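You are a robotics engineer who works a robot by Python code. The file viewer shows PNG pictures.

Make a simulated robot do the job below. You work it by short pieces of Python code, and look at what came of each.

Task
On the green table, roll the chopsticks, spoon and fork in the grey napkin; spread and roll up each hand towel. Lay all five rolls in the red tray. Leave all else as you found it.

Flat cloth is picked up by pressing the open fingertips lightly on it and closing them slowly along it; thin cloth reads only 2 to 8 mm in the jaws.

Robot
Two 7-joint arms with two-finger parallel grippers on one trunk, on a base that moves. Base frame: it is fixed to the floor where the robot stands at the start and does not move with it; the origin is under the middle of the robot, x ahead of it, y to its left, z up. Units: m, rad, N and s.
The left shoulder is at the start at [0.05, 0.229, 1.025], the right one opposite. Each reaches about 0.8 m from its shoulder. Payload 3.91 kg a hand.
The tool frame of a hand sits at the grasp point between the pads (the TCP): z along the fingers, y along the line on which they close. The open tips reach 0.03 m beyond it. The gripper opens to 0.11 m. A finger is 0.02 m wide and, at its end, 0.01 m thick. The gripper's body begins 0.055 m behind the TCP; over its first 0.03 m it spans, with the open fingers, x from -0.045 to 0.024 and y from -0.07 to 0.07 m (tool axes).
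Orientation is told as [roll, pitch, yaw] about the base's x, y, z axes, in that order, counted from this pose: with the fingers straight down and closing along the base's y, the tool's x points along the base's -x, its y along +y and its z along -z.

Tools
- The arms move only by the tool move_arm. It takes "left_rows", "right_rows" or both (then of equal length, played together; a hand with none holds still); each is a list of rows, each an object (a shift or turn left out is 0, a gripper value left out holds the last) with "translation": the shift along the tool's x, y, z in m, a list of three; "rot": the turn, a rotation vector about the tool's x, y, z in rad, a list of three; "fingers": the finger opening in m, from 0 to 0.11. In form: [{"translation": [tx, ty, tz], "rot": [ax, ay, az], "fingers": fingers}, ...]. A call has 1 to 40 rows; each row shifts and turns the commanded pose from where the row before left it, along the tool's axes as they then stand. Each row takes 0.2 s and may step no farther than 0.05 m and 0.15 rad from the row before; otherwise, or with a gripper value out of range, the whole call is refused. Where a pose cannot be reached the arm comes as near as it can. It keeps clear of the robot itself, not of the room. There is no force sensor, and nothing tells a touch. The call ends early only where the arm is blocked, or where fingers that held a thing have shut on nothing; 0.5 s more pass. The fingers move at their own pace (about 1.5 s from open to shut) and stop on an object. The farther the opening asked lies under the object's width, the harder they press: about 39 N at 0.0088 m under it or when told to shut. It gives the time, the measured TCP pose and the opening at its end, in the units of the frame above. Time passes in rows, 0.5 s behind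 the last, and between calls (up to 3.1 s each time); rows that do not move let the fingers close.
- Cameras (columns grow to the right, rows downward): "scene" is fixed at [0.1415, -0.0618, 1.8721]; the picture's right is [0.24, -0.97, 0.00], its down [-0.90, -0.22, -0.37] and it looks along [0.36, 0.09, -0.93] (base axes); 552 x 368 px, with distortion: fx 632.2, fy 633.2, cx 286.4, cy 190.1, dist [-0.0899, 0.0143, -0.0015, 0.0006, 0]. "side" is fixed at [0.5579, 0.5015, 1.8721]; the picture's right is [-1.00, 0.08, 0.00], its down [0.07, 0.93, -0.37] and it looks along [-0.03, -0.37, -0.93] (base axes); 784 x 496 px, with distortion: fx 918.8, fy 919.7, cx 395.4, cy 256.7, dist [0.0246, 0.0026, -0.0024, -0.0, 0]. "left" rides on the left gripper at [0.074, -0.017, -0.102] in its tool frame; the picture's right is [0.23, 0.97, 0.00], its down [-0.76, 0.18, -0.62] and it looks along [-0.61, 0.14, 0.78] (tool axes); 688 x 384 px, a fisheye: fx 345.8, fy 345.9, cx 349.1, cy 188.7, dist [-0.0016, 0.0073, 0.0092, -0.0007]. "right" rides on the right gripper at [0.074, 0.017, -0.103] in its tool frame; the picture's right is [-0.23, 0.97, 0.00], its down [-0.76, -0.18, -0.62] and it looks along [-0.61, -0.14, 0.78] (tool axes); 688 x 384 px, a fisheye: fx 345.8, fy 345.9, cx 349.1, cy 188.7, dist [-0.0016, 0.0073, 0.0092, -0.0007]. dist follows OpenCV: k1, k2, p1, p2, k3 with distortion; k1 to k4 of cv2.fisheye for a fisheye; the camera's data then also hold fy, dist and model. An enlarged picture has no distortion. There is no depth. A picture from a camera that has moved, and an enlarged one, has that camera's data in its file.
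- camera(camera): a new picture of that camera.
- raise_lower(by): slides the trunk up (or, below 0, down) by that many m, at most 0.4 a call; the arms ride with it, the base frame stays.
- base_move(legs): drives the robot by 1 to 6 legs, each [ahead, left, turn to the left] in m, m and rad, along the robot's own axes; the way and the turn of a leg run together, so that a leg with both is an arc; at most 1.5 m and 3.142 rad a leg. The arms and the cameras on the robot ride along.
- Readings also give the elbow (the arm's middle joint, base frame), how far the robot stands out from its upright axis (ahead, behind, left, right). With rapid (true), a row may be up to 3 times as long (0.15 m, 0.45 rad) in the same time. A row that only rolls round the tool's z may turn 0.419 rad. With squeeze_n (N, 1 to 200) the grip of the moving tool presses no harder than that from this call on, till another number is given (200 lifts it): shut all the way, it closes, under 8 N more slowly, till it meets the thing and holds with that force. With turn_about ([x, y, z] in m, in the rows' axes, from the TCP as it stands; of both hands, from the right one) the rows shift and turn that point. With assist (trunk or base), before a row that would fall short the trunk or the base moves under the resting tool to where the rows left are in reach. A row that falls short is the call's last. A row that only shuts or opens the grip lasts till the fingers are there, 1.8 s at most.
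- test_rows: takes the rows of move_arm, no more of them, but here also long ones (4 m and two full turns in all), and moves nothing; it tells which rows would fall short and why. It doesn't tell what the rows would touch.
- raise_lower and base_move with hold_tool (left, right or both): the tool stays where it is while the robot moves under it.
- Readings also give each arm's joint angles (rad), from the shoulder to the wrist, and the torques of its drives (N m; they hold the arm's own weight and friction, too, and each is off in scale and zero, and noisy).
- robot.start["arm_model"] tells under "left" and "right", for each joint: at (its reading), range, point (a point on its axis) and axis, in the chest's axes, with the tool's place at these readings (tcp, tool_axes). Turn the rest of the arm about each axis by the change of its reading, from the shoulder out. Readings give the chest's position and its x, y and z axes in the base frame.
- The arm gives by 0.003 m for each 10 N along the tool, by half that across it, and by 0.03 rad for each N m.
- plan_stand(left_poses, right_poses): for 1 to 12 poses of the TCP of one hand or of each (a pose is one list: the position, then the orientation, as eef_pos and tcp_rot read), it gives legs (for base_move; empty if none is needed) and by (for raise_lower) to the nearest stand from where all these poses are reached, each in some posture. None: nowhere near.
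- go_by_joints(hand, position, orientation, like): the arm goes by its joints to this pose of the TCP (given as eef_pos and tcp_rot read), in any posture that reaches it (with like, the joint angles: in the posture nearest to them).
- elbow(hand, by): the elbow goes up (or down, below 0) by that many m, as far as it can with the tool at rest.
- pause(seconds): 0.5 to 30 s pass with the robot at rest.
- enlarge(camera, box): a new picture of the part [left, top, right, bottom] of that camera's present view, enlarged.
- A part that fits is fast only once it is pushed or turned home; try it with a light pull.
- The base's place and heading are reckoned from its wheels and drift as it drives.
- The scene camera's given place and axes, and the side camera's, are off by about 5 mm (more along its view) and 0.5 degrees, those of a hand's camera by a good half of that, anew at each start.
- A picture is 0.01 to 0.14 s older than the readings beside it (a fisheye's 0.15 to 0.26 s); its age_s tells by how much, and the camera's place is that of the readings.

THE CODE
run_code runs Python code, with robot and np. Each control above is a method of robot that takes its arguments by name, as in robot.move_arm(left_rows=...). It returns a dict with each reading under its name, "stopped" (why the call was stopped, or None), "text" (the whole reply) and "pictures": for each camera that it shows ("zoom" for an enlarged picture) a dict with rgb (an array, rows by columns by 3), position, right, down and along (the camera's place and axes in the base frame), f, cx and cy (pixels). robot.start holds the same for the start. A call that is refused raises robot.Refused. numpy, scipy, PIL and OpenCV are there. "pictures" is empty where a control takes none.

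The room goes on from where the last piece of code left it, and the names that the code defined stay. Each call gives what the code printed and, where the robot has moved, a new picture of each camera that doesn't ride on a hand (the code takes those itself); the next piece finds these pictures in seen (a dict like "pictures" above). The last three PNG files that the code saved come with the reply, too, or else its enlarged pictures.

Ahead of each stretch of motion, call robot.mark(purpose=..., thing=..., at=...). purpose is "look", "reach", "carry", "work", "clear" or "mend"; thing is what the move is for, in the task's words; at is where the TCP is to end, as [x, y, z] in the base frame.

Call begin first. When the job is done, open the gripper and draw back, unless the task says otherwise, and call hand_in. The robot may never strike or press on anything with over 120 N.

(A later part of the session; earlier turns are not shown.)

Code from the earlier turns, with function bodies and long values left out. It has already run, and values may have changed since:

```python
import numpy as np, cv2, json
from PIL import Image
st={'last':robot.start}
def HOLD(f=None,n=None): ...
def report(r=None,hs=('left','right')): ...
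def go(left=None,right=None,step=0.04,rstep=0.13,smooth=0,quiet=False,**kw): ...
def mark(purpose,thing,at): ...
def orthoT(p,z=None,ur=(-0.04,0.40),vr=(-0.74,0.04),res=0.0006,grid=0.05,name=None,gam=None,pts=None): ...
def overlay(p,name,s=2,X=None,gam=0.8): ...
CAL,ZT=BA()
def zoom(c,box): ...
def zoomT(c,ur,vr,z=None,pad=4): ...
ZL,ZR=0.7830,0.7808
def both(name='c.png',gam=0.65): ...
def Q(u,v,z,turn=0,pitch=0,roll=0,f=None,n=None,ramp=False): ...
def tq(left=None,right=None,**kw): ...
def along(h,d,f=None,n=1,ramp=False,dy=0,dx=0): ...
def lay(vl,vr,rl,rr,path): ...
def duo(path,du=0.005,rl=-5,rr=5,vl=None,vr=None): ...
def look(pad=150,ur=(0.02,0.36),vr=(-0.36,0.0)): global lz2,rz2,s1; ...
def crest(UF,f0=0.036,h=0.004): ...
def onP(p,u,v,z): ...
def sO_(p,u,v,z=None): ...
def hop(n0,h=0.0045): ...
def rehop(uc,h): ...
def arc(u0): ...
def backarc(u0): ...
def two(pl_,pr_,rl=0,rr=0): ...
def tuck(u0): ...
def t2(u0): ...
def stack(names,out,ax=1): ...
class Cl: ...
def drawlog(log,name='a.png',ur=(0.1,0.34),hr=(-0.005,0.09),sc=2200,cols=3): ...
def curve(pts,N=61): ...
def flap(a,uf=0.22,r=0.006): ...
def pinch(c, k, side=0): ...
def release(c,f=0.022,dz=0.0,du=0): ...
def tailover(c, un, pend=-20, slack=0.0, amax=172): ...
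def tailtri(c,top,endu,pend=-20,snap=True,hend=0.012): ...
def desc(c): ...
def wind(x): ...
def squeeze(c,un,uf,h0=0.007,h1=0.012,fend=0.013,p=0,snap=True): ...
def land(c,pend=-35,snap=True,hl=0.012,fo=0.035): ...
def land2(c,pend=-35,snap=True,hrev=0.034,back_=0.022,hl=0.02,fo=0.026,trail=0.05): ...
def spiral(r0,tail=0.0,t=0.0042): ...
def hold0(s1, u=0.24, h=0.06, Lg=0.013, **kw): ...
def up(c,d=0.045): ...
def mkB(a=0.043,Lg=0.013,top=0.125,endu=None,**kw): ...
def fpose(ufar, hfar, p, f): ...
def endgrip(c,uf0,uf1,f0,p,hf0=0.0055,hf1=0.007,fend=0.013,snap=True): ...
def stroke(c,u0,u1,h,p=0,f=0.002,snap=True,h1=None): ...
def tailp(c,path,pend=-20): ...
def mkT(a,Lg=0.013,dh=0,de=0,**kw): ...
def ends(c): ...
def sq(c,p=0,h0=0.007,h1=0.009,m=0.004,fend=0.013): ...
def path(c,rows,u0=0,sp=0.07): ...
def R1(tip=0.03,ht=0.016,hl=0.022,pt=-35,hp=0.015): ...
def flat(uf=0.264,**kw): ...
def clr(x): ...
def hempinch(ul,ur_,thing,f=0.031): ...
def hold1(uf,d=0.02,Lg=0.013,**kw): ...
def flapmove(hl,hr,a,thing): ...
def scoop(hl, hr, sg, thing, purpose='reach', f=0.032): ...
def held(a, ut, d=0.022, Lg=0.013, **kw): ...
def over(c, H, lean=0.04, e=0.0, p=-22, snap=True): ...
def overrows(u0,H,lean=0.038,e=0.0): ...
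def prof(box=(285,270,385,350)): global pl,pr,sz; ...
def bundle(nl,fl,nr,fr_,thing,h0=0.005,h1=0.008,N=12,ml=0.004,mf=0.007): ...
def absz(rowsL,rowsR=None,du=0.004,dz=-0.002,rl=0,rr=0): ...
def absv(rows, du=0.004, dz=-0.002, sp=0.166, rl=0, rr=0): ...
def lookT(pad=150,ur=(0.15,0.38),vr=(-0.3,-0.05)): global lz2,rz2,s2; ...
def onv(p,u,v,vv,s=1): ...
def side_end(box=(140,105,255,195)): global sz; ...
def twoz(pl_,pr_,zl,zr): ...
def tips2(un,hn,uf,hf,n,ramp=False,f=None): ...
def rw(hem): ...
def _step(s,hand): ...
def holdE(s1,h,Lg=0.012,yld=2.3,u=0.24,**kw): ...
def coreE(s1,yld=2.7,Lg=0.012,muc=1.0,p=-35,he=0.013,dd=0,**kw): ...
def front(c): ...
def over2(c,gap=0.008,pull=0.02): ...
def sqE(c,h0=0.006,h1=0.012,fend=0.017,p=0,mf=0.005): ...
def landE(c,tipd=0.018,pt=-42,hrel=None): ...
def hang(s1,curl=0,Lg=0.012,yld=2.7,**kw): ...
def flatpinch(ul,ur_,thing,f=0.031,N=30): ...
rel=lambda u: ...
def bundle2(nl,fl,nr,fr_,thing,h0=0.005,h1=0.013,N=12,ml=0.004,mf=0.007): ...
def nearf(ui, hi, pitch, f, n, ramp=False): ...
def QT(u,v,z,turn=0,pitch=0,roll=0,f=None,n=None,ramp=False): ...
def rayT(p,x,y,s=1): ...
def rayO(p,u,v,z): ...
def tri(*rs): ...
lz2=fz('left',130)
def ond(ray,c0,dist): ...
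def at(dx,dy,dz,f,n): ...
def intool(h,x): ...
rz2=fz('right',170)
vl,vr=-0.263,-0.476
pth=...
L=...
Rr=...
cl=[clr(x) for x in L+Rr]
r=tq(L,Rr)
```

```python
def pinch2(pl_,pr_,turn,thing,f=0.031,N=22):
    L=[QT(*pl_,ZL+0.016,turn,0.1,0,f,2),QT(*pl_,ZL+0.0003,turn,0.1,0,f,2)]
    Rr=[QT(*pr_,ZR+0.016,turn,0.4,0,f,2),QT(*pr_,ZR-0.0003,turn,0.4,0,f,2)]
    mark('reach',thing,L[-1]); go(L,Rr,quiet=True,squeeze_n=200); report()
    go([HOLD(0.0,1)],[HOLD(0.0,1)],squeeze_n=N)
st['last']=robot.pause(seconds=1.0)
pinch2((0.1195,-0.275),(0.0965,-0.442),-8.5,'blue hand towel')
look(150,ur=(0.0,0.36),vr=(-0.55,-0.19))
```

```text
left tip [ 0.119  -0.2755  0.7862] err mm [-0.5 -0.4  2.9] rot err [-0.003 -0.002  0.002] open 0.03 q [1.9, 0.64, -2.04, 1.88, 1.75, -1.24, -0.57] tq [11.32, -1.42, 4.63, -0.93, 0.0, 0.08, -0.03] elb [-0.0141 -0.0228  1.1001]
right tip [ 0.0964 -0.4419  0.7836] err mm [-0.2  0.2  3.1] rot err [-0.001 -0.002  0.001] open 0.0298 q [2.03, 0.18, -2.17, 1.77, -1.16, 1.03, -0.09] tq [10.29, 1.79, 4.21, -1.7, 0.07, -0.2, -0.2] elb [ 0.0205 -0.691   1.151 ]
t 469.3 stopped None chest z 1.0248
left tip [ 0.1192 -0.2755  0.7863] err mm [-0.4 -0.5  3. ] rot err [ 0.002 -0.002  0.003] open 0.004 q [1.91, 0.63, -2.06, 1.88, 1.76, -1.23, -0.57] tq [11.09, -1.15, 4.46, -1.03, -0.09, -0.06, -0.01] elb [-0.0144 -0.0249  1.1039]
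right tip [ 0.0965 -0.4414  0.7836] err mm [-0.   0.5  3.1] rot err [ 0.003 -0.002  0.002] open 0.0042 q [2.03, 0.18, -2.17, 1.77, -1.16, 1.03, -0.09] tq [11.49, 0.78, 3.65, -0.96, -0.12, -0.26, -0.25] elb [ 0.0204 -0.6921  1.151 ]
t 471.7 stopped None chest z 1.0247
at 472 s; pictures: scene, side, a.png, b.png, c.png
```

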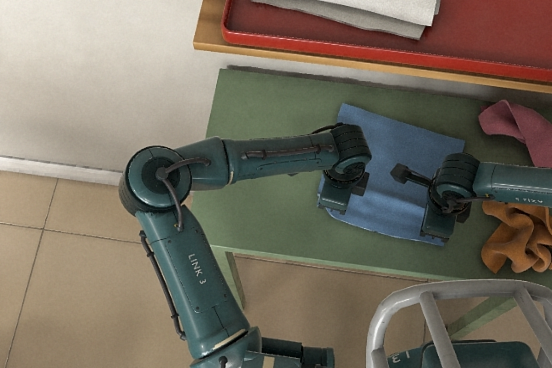

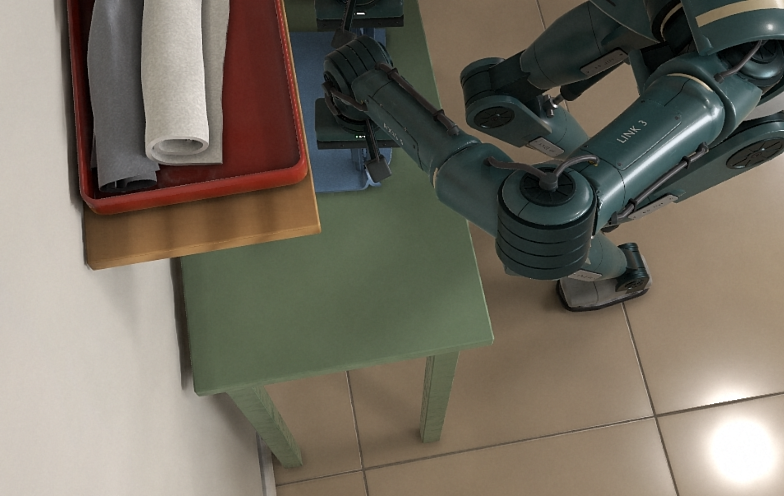

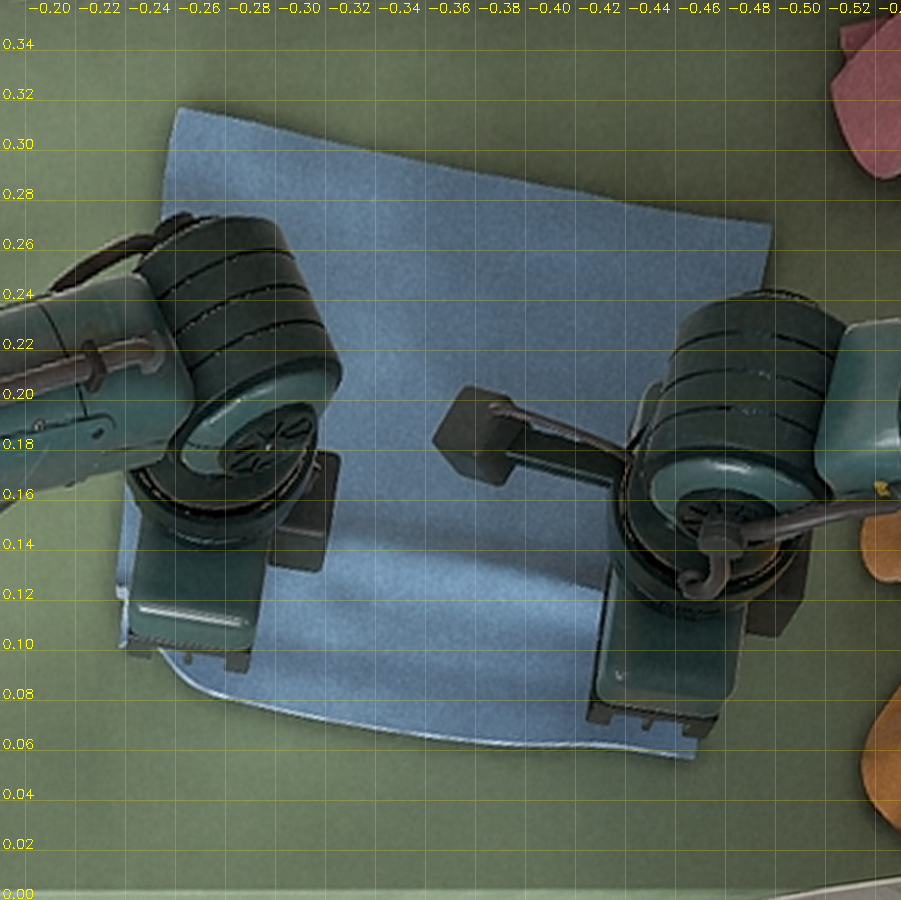

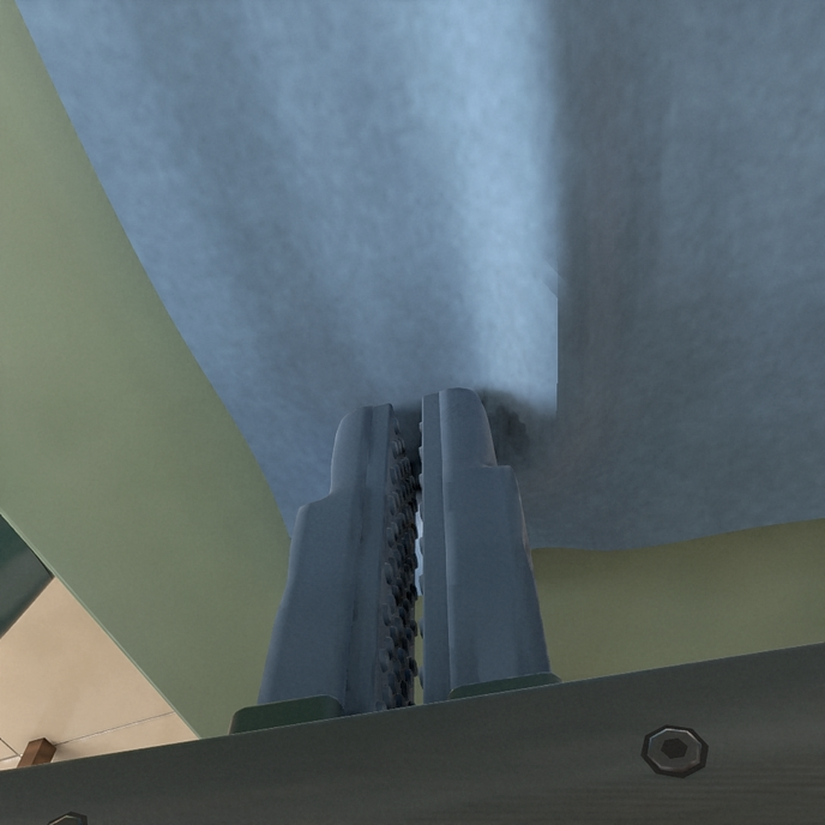

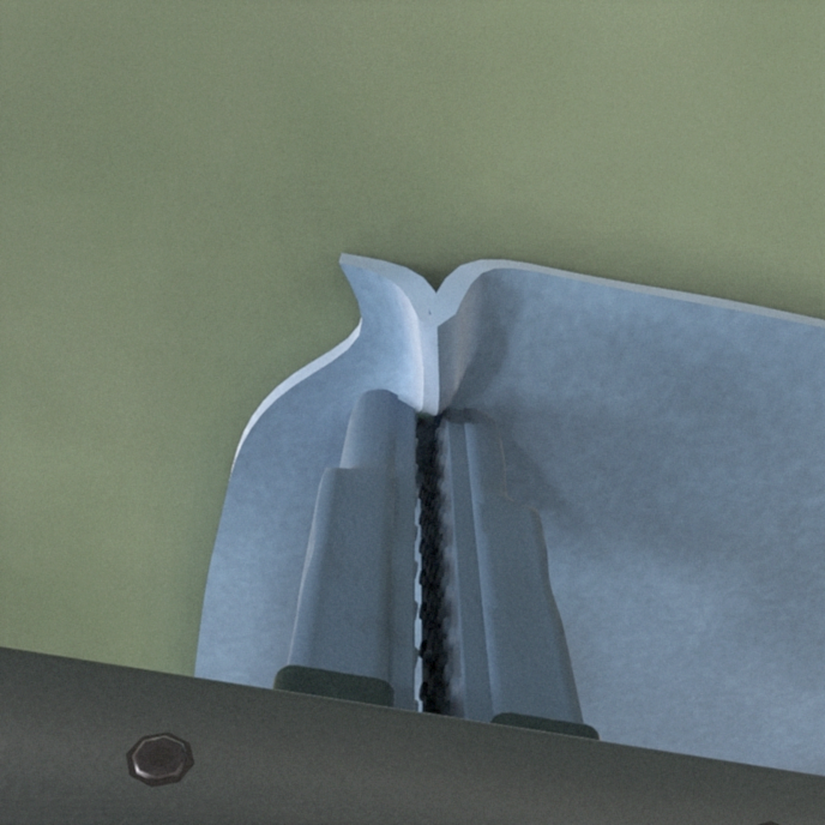

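```python
VL,VR=-0.274,-0.447
L=[QT(0.10,-0.2745,ZL+0.04,-6,-3,0,None,2),QT(0.068,VL,ZL+0.13,-2,-9,0,None,3),QT(0.042,VL,ZL+0.215,0,-12,0,None,3)]
Rr=[QT(0.085,-0.444,ZR+0.04,-6,-3,0,None,2),QT(0.066,VR,ZR+0.13,-2,-9,0,None,3),QT(0.046,VR,ZR+0.215,0,-12,0,None,3)]
cl=[clr(x) for x in L+Rr]; r=tq(L,Rr)
if 'every row' in r['text'] and min(cl)>0.008:
    mark('work','blue hand towel',Rr[-1]); go(L,Rr,quiet=True); report()
    pl,pr=both('b.png',0.8); sz=zoom('side',(300,0,480,200)); overlay(sz,'a.png',1.2); s1=zoom('scene',(310,130,510,290)); overlay(s1,'c.png',1.5)
```

```text
8 every row is in reach
left tip [ 0.0418 -0.2744  0.9991] err mm [-0.2 -0.3  1.1] rot err [-0.003 -0.002 -0.004] open 0.004 q [2.4, 0.78, -1.79, 2.13, 2.06, -1.53, -0.28] tq [8.69, -1.78, 4.41, -3.88, -0.35, -0.65, -0.05] elb [-0.1014  0.0106  1.1939]
right tip [ 0.0458 -0.4468  0.9973] err mm [-0.2 -0.1  1.6] rot err [0.007 0.002 0.003] open 0.004 q [2.48, 0.34, -1.87, 1.93, -0.95, 1.33, -0.16] tq [8.63, 2.24, 3.29, -3.96, -0.38, 0.63, -0.28] elb [-0.073  -0.7364  1.2571]
t 473.8 stopped None chest z 1.0245
at 475 s; pictures: scene, side, b.png, a.png, c.png
```

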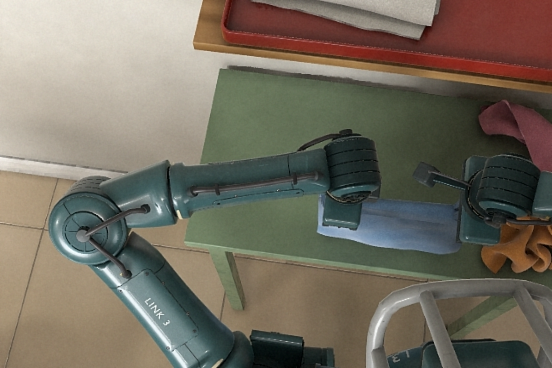

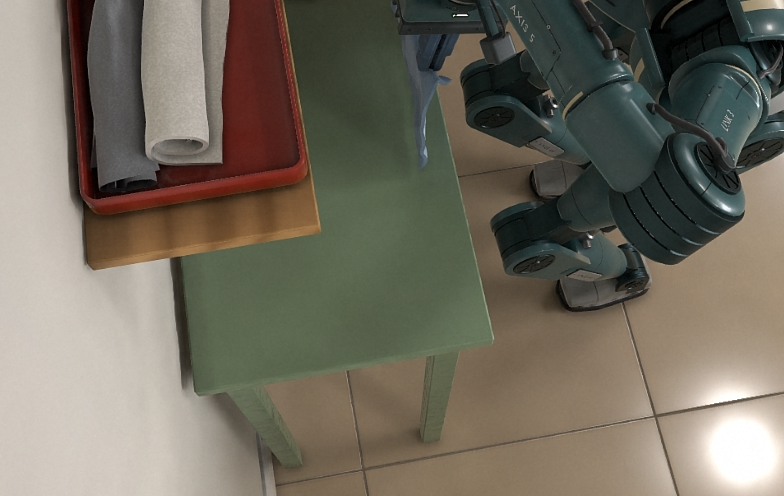

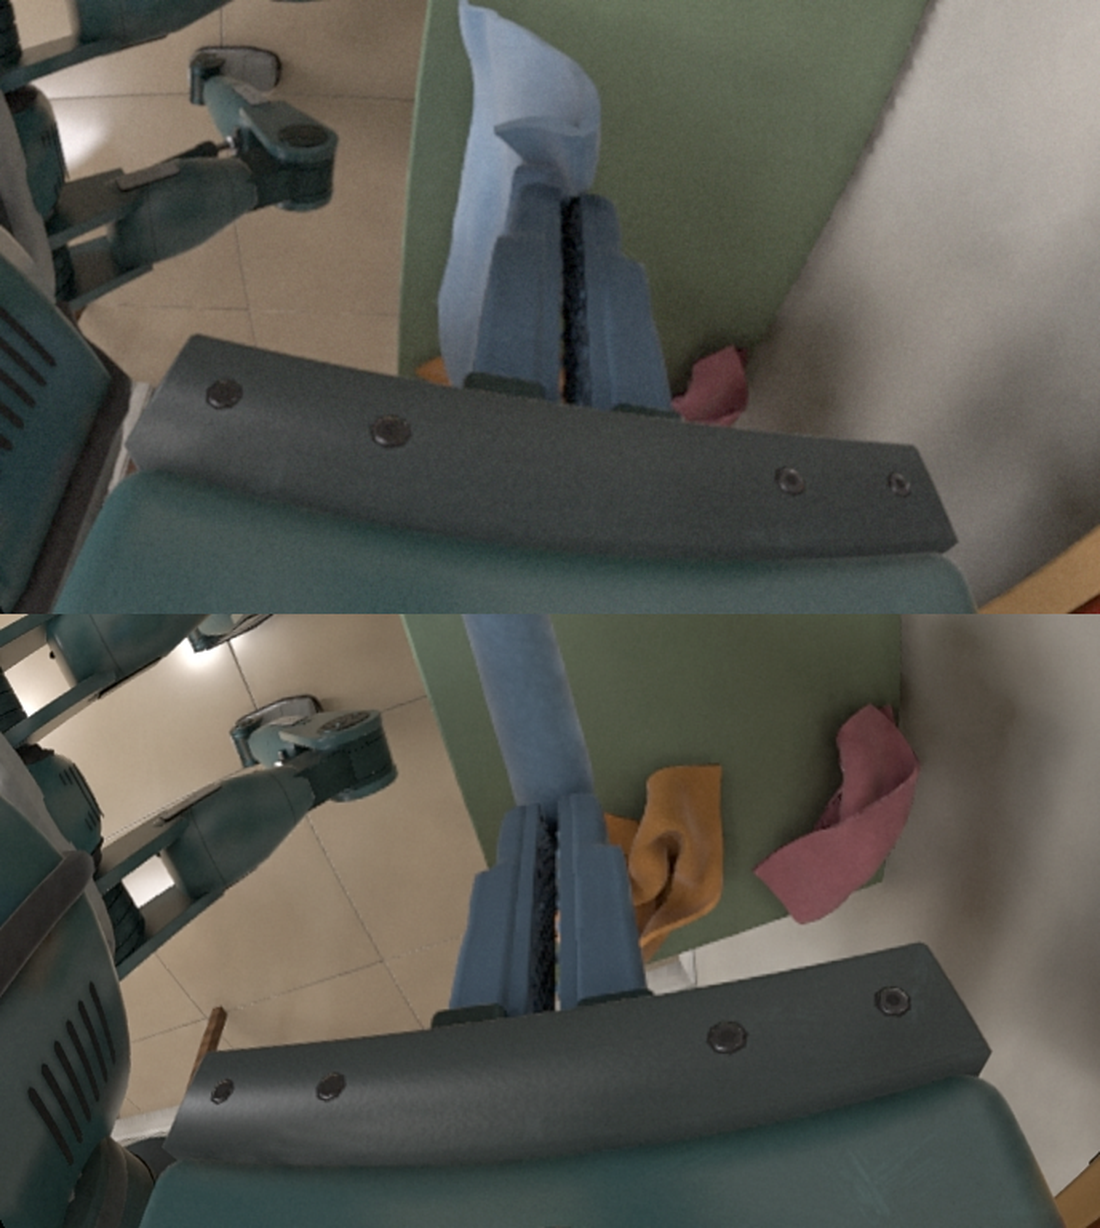

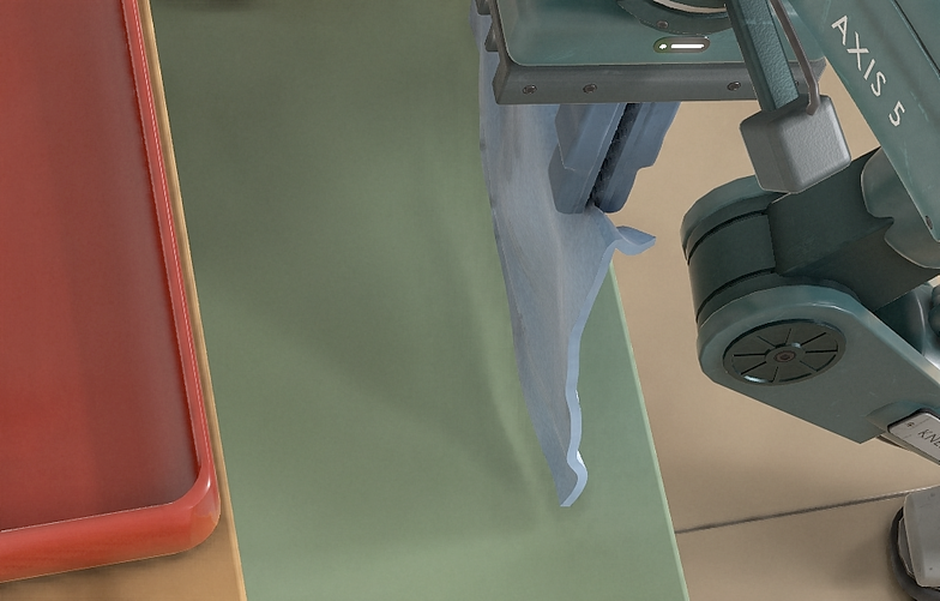

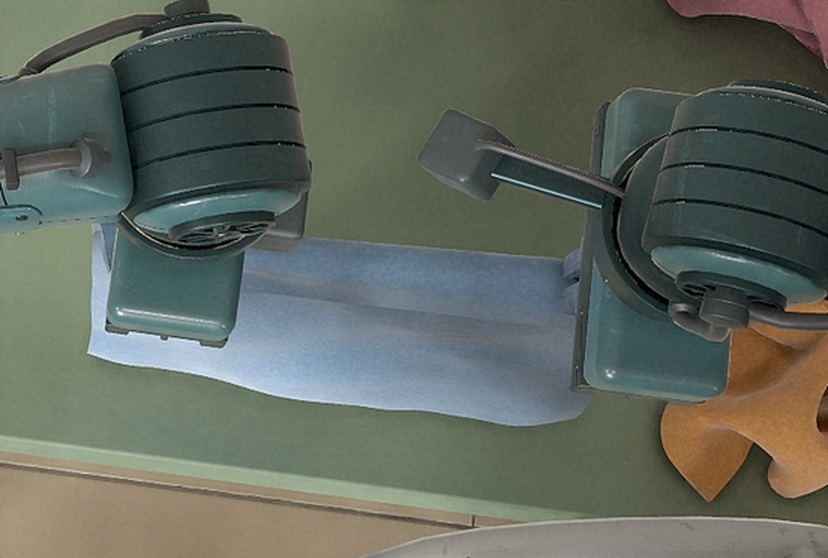

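```python
pth=[(0.056,0.198,-13,None,1),(0.082,0.178,-16,None,1),(0.122,0.135,-20,None,2),(0.184,0.078,-14,None,3),(0.232,0.05,-6,None,2),(0.240,0.032,-10,None,1)]
L,Rr=duo(pth,0.004,0,0); cl=[clr(x) for x in L+Rr]; print(cl); r=tq(L,Rr)
if 'every row' in r['text'] and min(cl)>0.008:
    mark('work','blue hand towel',Rr[-1]); go(L,Rr,quiet=True); report(); look(170,ur=(0.0,0.36),vr=(-0.55,-0.19))
```

```text
[0.135, 0.12, 0.094, 0.027, 0.023, 0.043, 0.131, 0.116, 0.09, 0.025, 0.025, 0.046]
10 every row is in reach
left tip [ 0.2395 -0.2759  0.8168] err mm [-0.6 -1.8  1.8] rot err [-0.005 -0.002  0.003] open 0.0038 q [1.88, 0.51, -2.01, 1.52, 1.72, -1.21, -0.62] tq [15.45, 1.14, 5.06, -2.37, -0.57, -0.41, 0.02] elb [ 0.0055 -0.0578  1.1031]
right tip [ 0.2433 -0.4454  0.8146] err mm [-0.6  1.5  1.9] rot err [0.003 0.004 0.003] open 0.0038 q [1.93, 0.13, -2.13, 1.3, -1.21, 1.13, -0.54] tq [16.21, 3.6, 3.29, -2.65, -0.58, 0.51, -0.22] elb [ 0.0323 -0.673   1.125 ]
t 480.2 stopped None chest z 1.0249
at 480 s; pictures: scene, side, a.png, b.png, c.png
```

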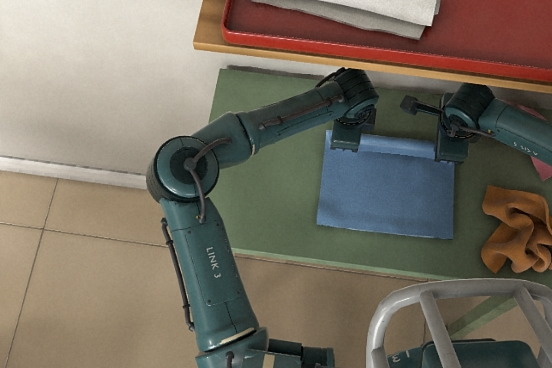

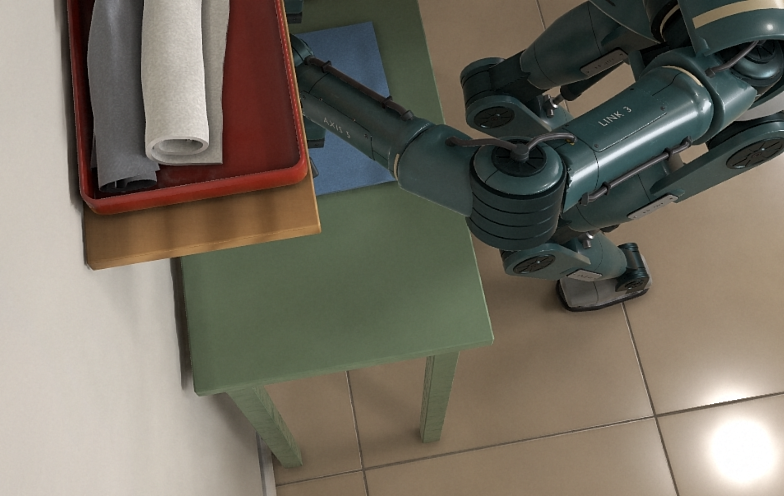

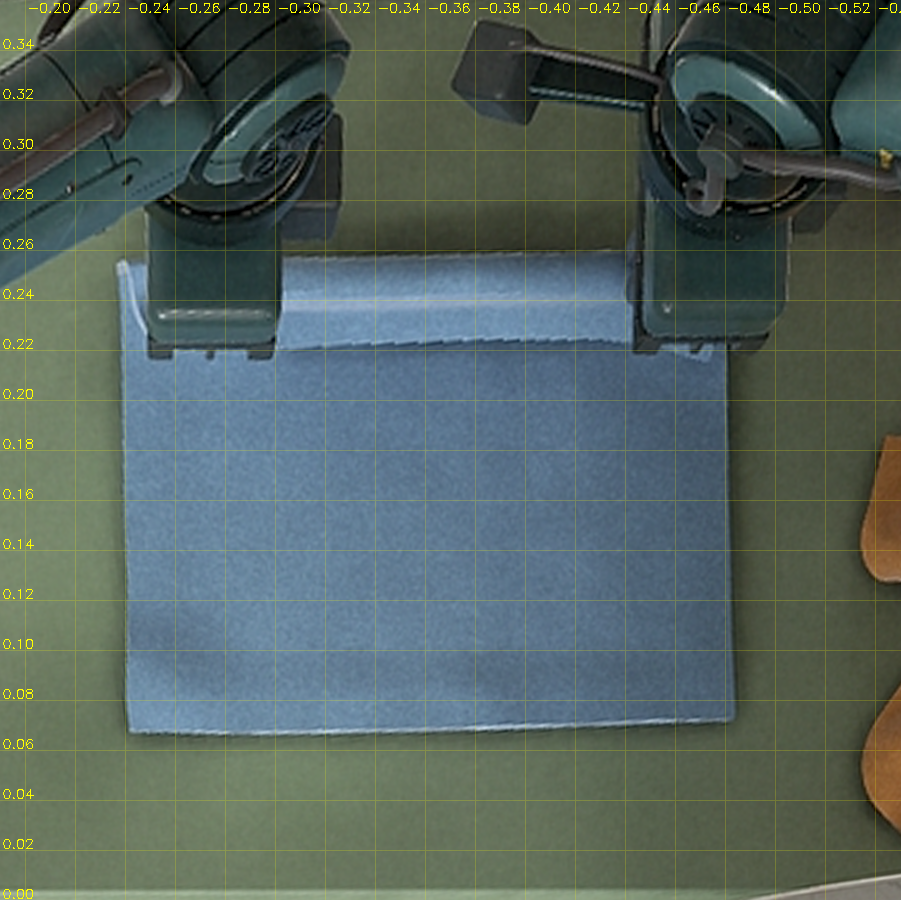

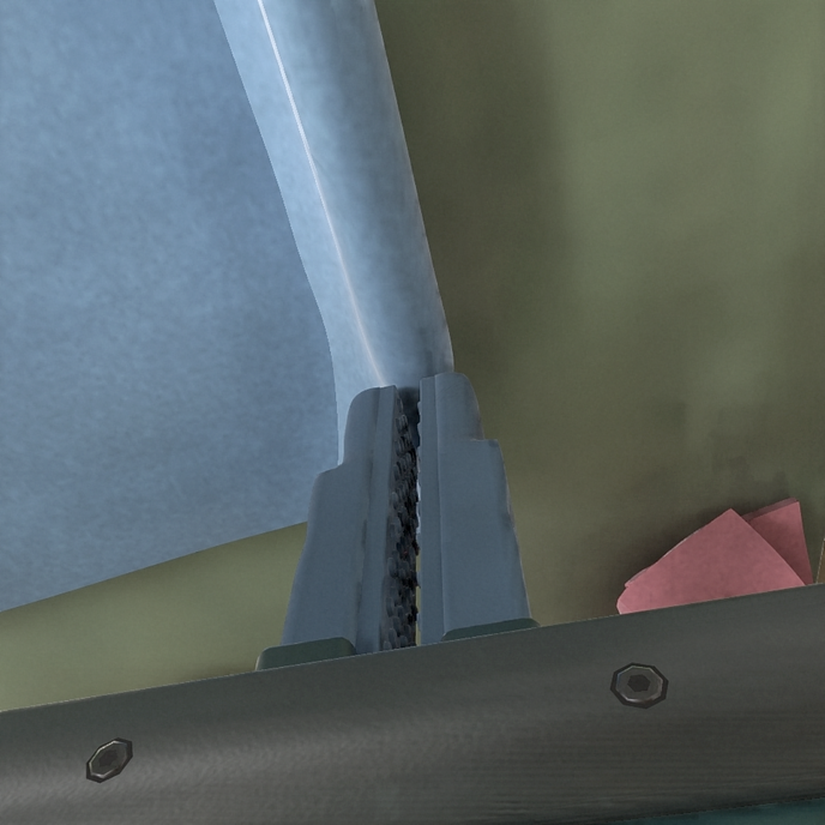

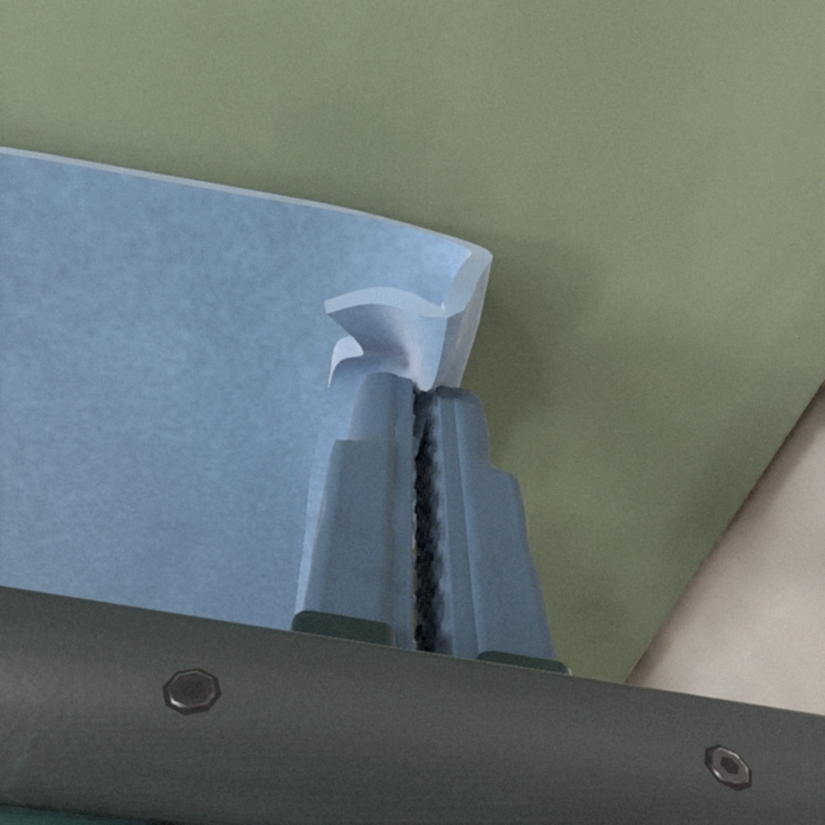

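```python
def linehit(ray,p,pts,z):
    best=[]
    for (a,b) in zip(pts[:-1],pts[1:]):
        for t in np.linspace(0,1,25):
            q=np.array(a)*(1-t)+np.array(b)*t; best.append(tri(ray,rayO(p,q[0],q[1],z)))
    return sorted(best,key=lambda b:b[1][0])[0]
hem=[(0.2205,-0.30),(0.2225,-0.36),(0.2240,-0.41),(0.2230,-0.44),(0.218,-0.465)]
for px in [(217,5),(270,160),(322,320),(336,440)]: print('hem',px,linehit(rayT(rz2,*px,1.2),s1,hem,ZT+0.01))
cre=[(0.236,-0.30),(0.239,-0.36),(0.241,-0.42),(0.243,-0.44)]
for px in [(262,5),(315,160),(360,320)]: print('crease',px,linehit(rayT(rz2,*px,1.2),s1,cre,ZT+0.01))
rear=[(0.256,-0.30),(0.258,-0.36),(0.260,-0.44)]
for px in [(376,5),(412,160),(445,320)]: print('rear',px,linehit(rayT(rz2,*px,1.2),s1,rear,ZT+0.01))
for px in [(328,303),(385,290),(445,312),(490,255),(440,235),(330,380),(345,340)]: print(px,onv(lz2,*px,-0.243,1.2),onv(lz2,*px,-0.255,1.2))
p=zoom('left',(300,40,420,160)); overlay(p,'b.png',1.3)
s2=zoom('scene',(315,110,475,180)); overlay(s2,'a.png',1.9)
```

```text
hem (217, 5) (array([ 0.2283, -0.3676,  0.7832]), [0.0, 0.0])
hem (270, 160) (array([ 0.2287, -0.3946,  0.784 ]), [0.0003, 0.0003])
hem (322, 320) (array([ 0.2285, -0.4295,  0.7845]), [0.0002, 0.0002])
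hem (336, 440) (array([ 0.2224, -0.4601,  0.7882]), [0.0, 0.0])
crease (262, 5) (array([ 0.2366, -0.3695,  0.7998]), [0.0002, 0.0002])
crease (315, 160) (array([ 0.2378, -0.3944,  0.7992]), [0.0001, 0.0001])
crease (360, 320) (array([ 0.2374, -0.4253,  0.8032]), [0.0002, 0.0002])
rear (376, 5) (array([ 0.2559, -0.3735,  0.7987]), [0.0007, 0.0007])
rear (412, 160) (array([ 0.256 , -0.3991,  0.8002]), [0.0, 0.0])
rear (445, 320) (array([ 0.2557, -0.4317,  0.802 ]), [0.0003, 0.0003])
(328, 303) [0.2136, 0.8413] [0.2179, 0.812]
(385, 290) [0.2239, 0.8322] [0.2312, 0.8003]
(445, 312) [0.2332, 0.8375] [0.2432, 0.8071]
(490, 255) [0.2507, 0.8032] [0.2658, 0.7629]
(440, 235) [0.2412, 0.7962] [0.2536, 0.7537]
(330, 380) [0.2119, 0.8651] [0.2157, 0.8428]
(345, 340) [0.215, 0.8531] [0.2198, 0.8273]
at 480 s; pictures: b.png, a.png
```

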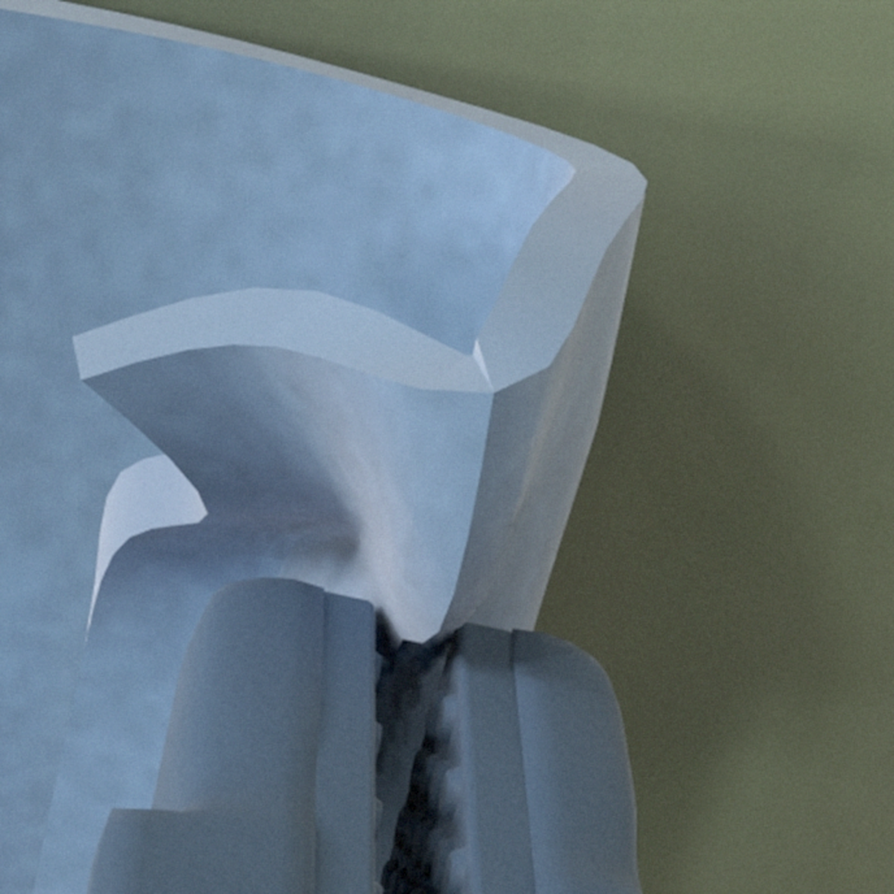

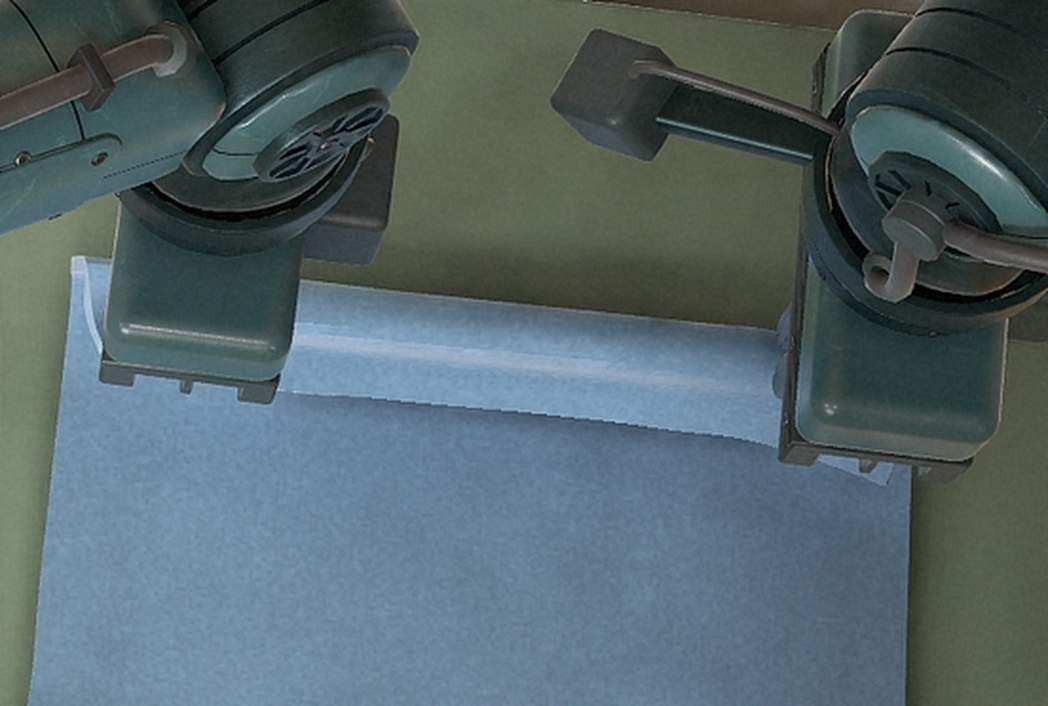

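```python
pth=[(0.231,0.035,-19,None,2),(0.216,0.033,-27,None,1),(0.203,0.028,-33,None,1)]
L,Rr=duo(pth,0.004,0,0); cl=[clr(x) for x in L+Rr]; print(cl); r=tq(L,Rr)
if 'every row' in r['text'] and min(cl)>0.008:
    mark('work','blue hand towel',Rr[-1]); go(L,Rr,quiet=True); report(); look(170,ur=(0.0,0.36),vr=(-0.55,-0.19))
```

```text
[0.053, 0.084, 0.116, 0.054, 0.083, 0.116]
4 every row is in reach
left tip [ 0.2033 -0.2747  0.8125] err mm [ 0.3 -0.7  1.5] rot err [-0.002  0.002 -0.001] open 0.0036 q [1.99, 0.64, -2.15, 2.03, 1.1, -1.04, -0.02] tq [13.35, 0.01, 4.92, -2.35, -0.42, -0.7, -0.07] elb [-0.0232 -0.0209  1.1181]
right tip [ 0.207  -0.4456  0.8114] err mm [0.  1.2 2.6] rot err [0.005 0.002 0.007] open 0.0038 q [2.08, 0.16, -2.23, 1.82, -1.85, 0.94, 0.2] tq [13.47, 3.84, 3.68, -1.9, -0.52, 0.78, -0.21] elb [ 0.015  -0.6865  1.1628]
t 481.4 stopped None chest z 1.024
at 481 s; pictures: scene, side, a.png, b.png, c.png
```

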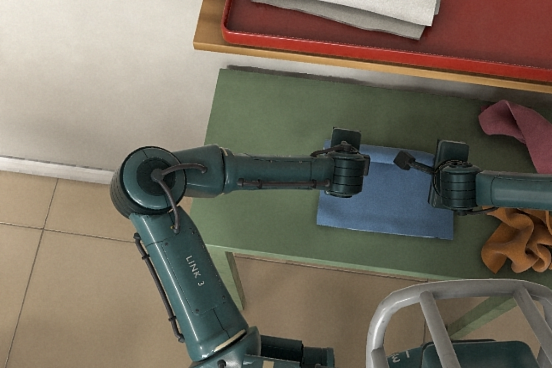

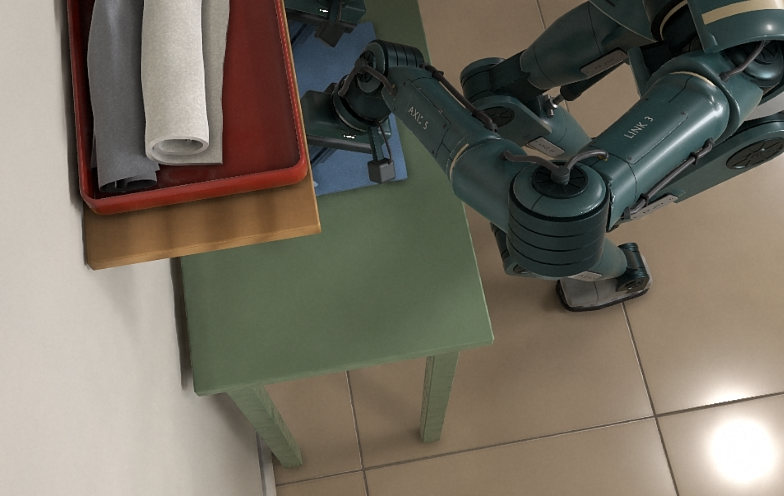

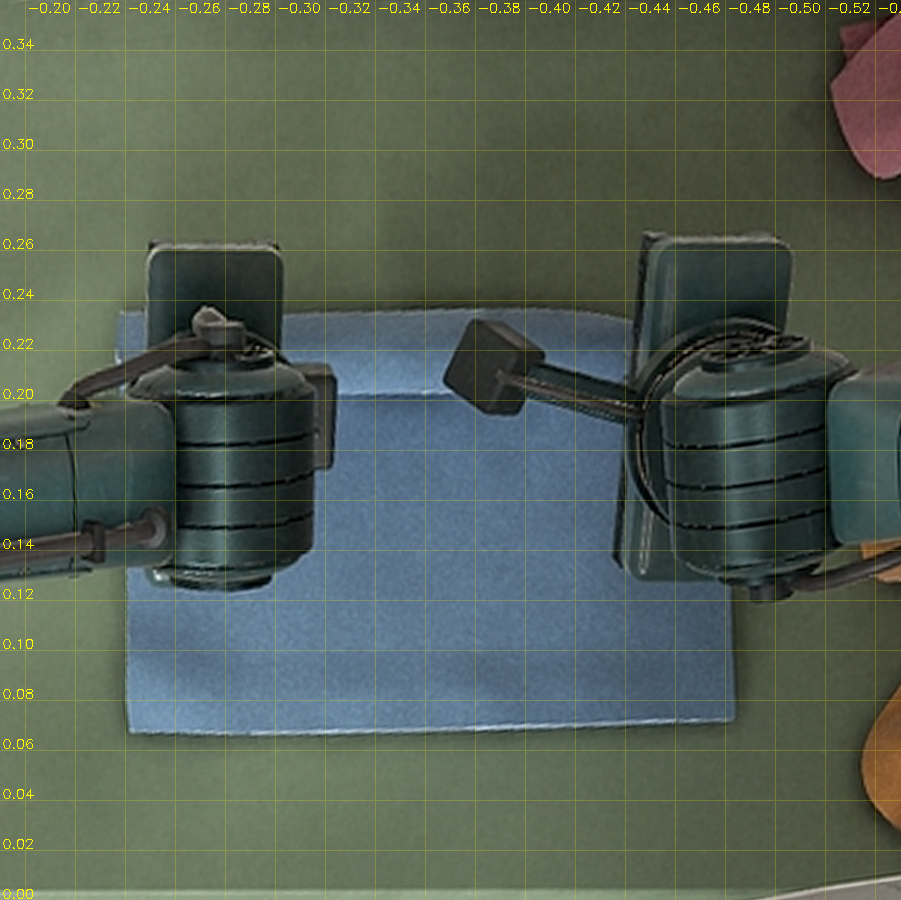

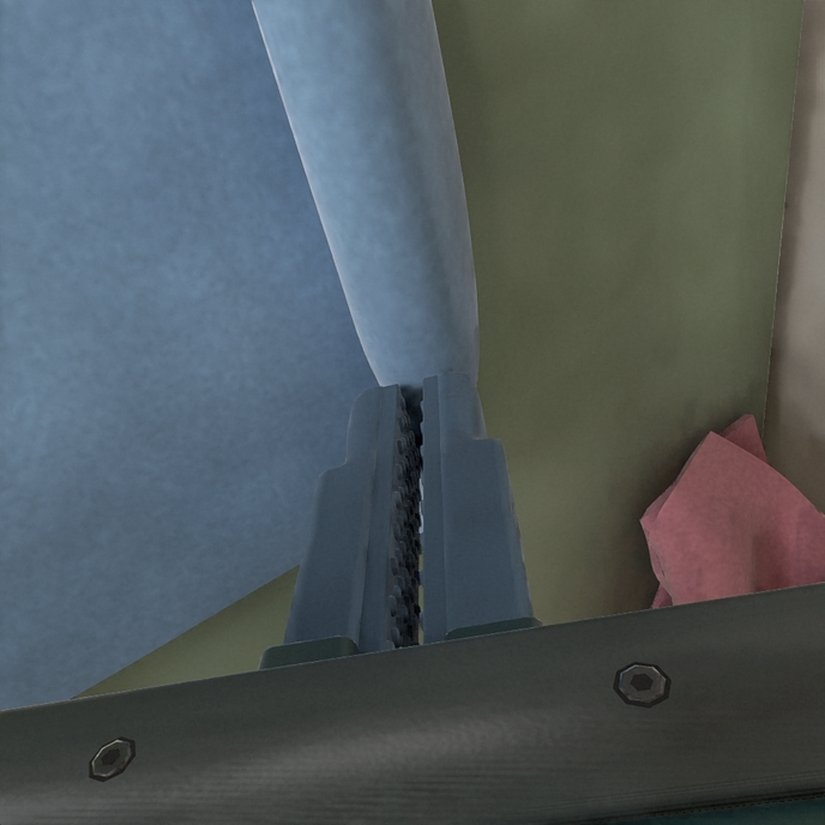

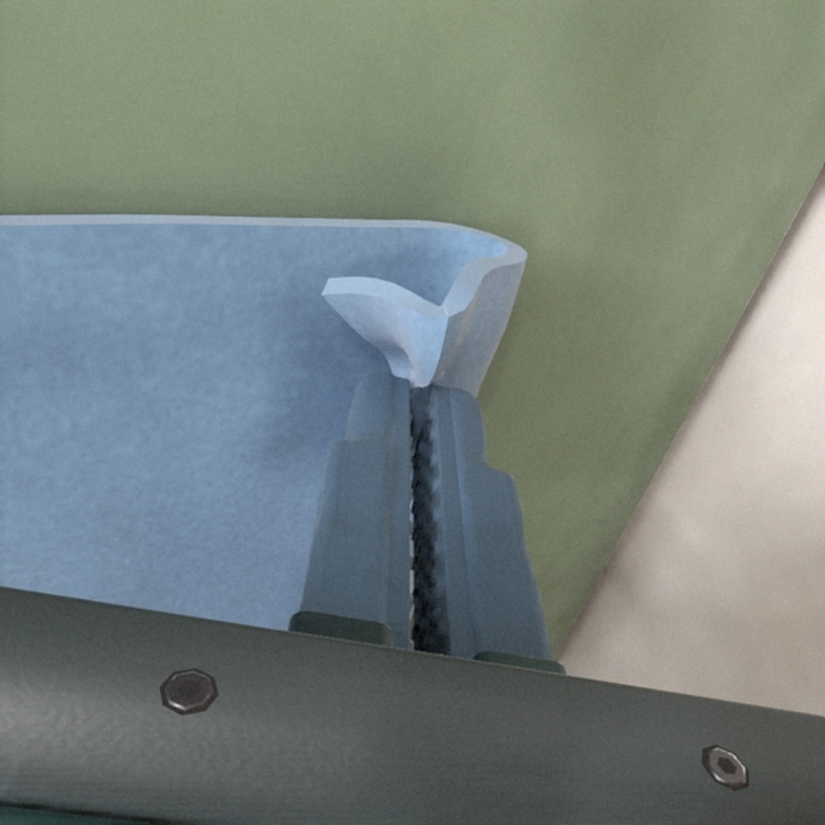

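```python
print([onv(lz2,*px,-0.25,1.2) for px in [(325,290),(445,312),(520,255)]])
L,Rr=two([(0.201,0.029,-43,None,2),(0.199,0.022,-51,None,2),(0.188,0.017,-50,None,2)],[(0.205,0.026,-37,None,2),(0.201,0.022,-40,None,2),(0.192,0.016,-40,None,2)])
r=tq(L,Rr)
if 'every row' in r['text']:
    mark('work','blue hand towel',Rr[-1]); go(L,Rr,quiet=True); report(); look(170,ur=(0.0,0.36),vr=(-0.55,-0.19))
```

```text
[[0.1826, 0.8023], [0.2038, 0.8128], [0.2504, 0.7822]]
6 every row is in reach
left tip [ 0.1888 -0.2748  0.8025] err mm [ 0.7 -0.7  2.4] rot err [-0.004 -0.006 -0.003] open 0.0036 q [1.83, 0.7, -2.17, 2.23, 0.52, -1.23, 0.32] tq [11.63, 0.78, 4.69, -0.96, -0.37, -0.87, -0.06] elb [-0.0196 -0.007   1.078 ]
right tip [ 0.1927 -0.4456  0.7993] err mm [0.7 1.3 2.5] rot err [ 0.005  0.001 -0.001] open 0.0038 q [2.02, 0.16, -2.22, 1.94, -2.12, 1.06, 0.44] tq [12.44, 2.54, 3.65, -1.68, -0.35, 0.92, -0.19] elb [ 0.0221 -0.6861  1.1471]
t 483.0 stopped None chest z 1.0238
at 483 s; pictures: scene, side, a.png, b.png, c.png
```

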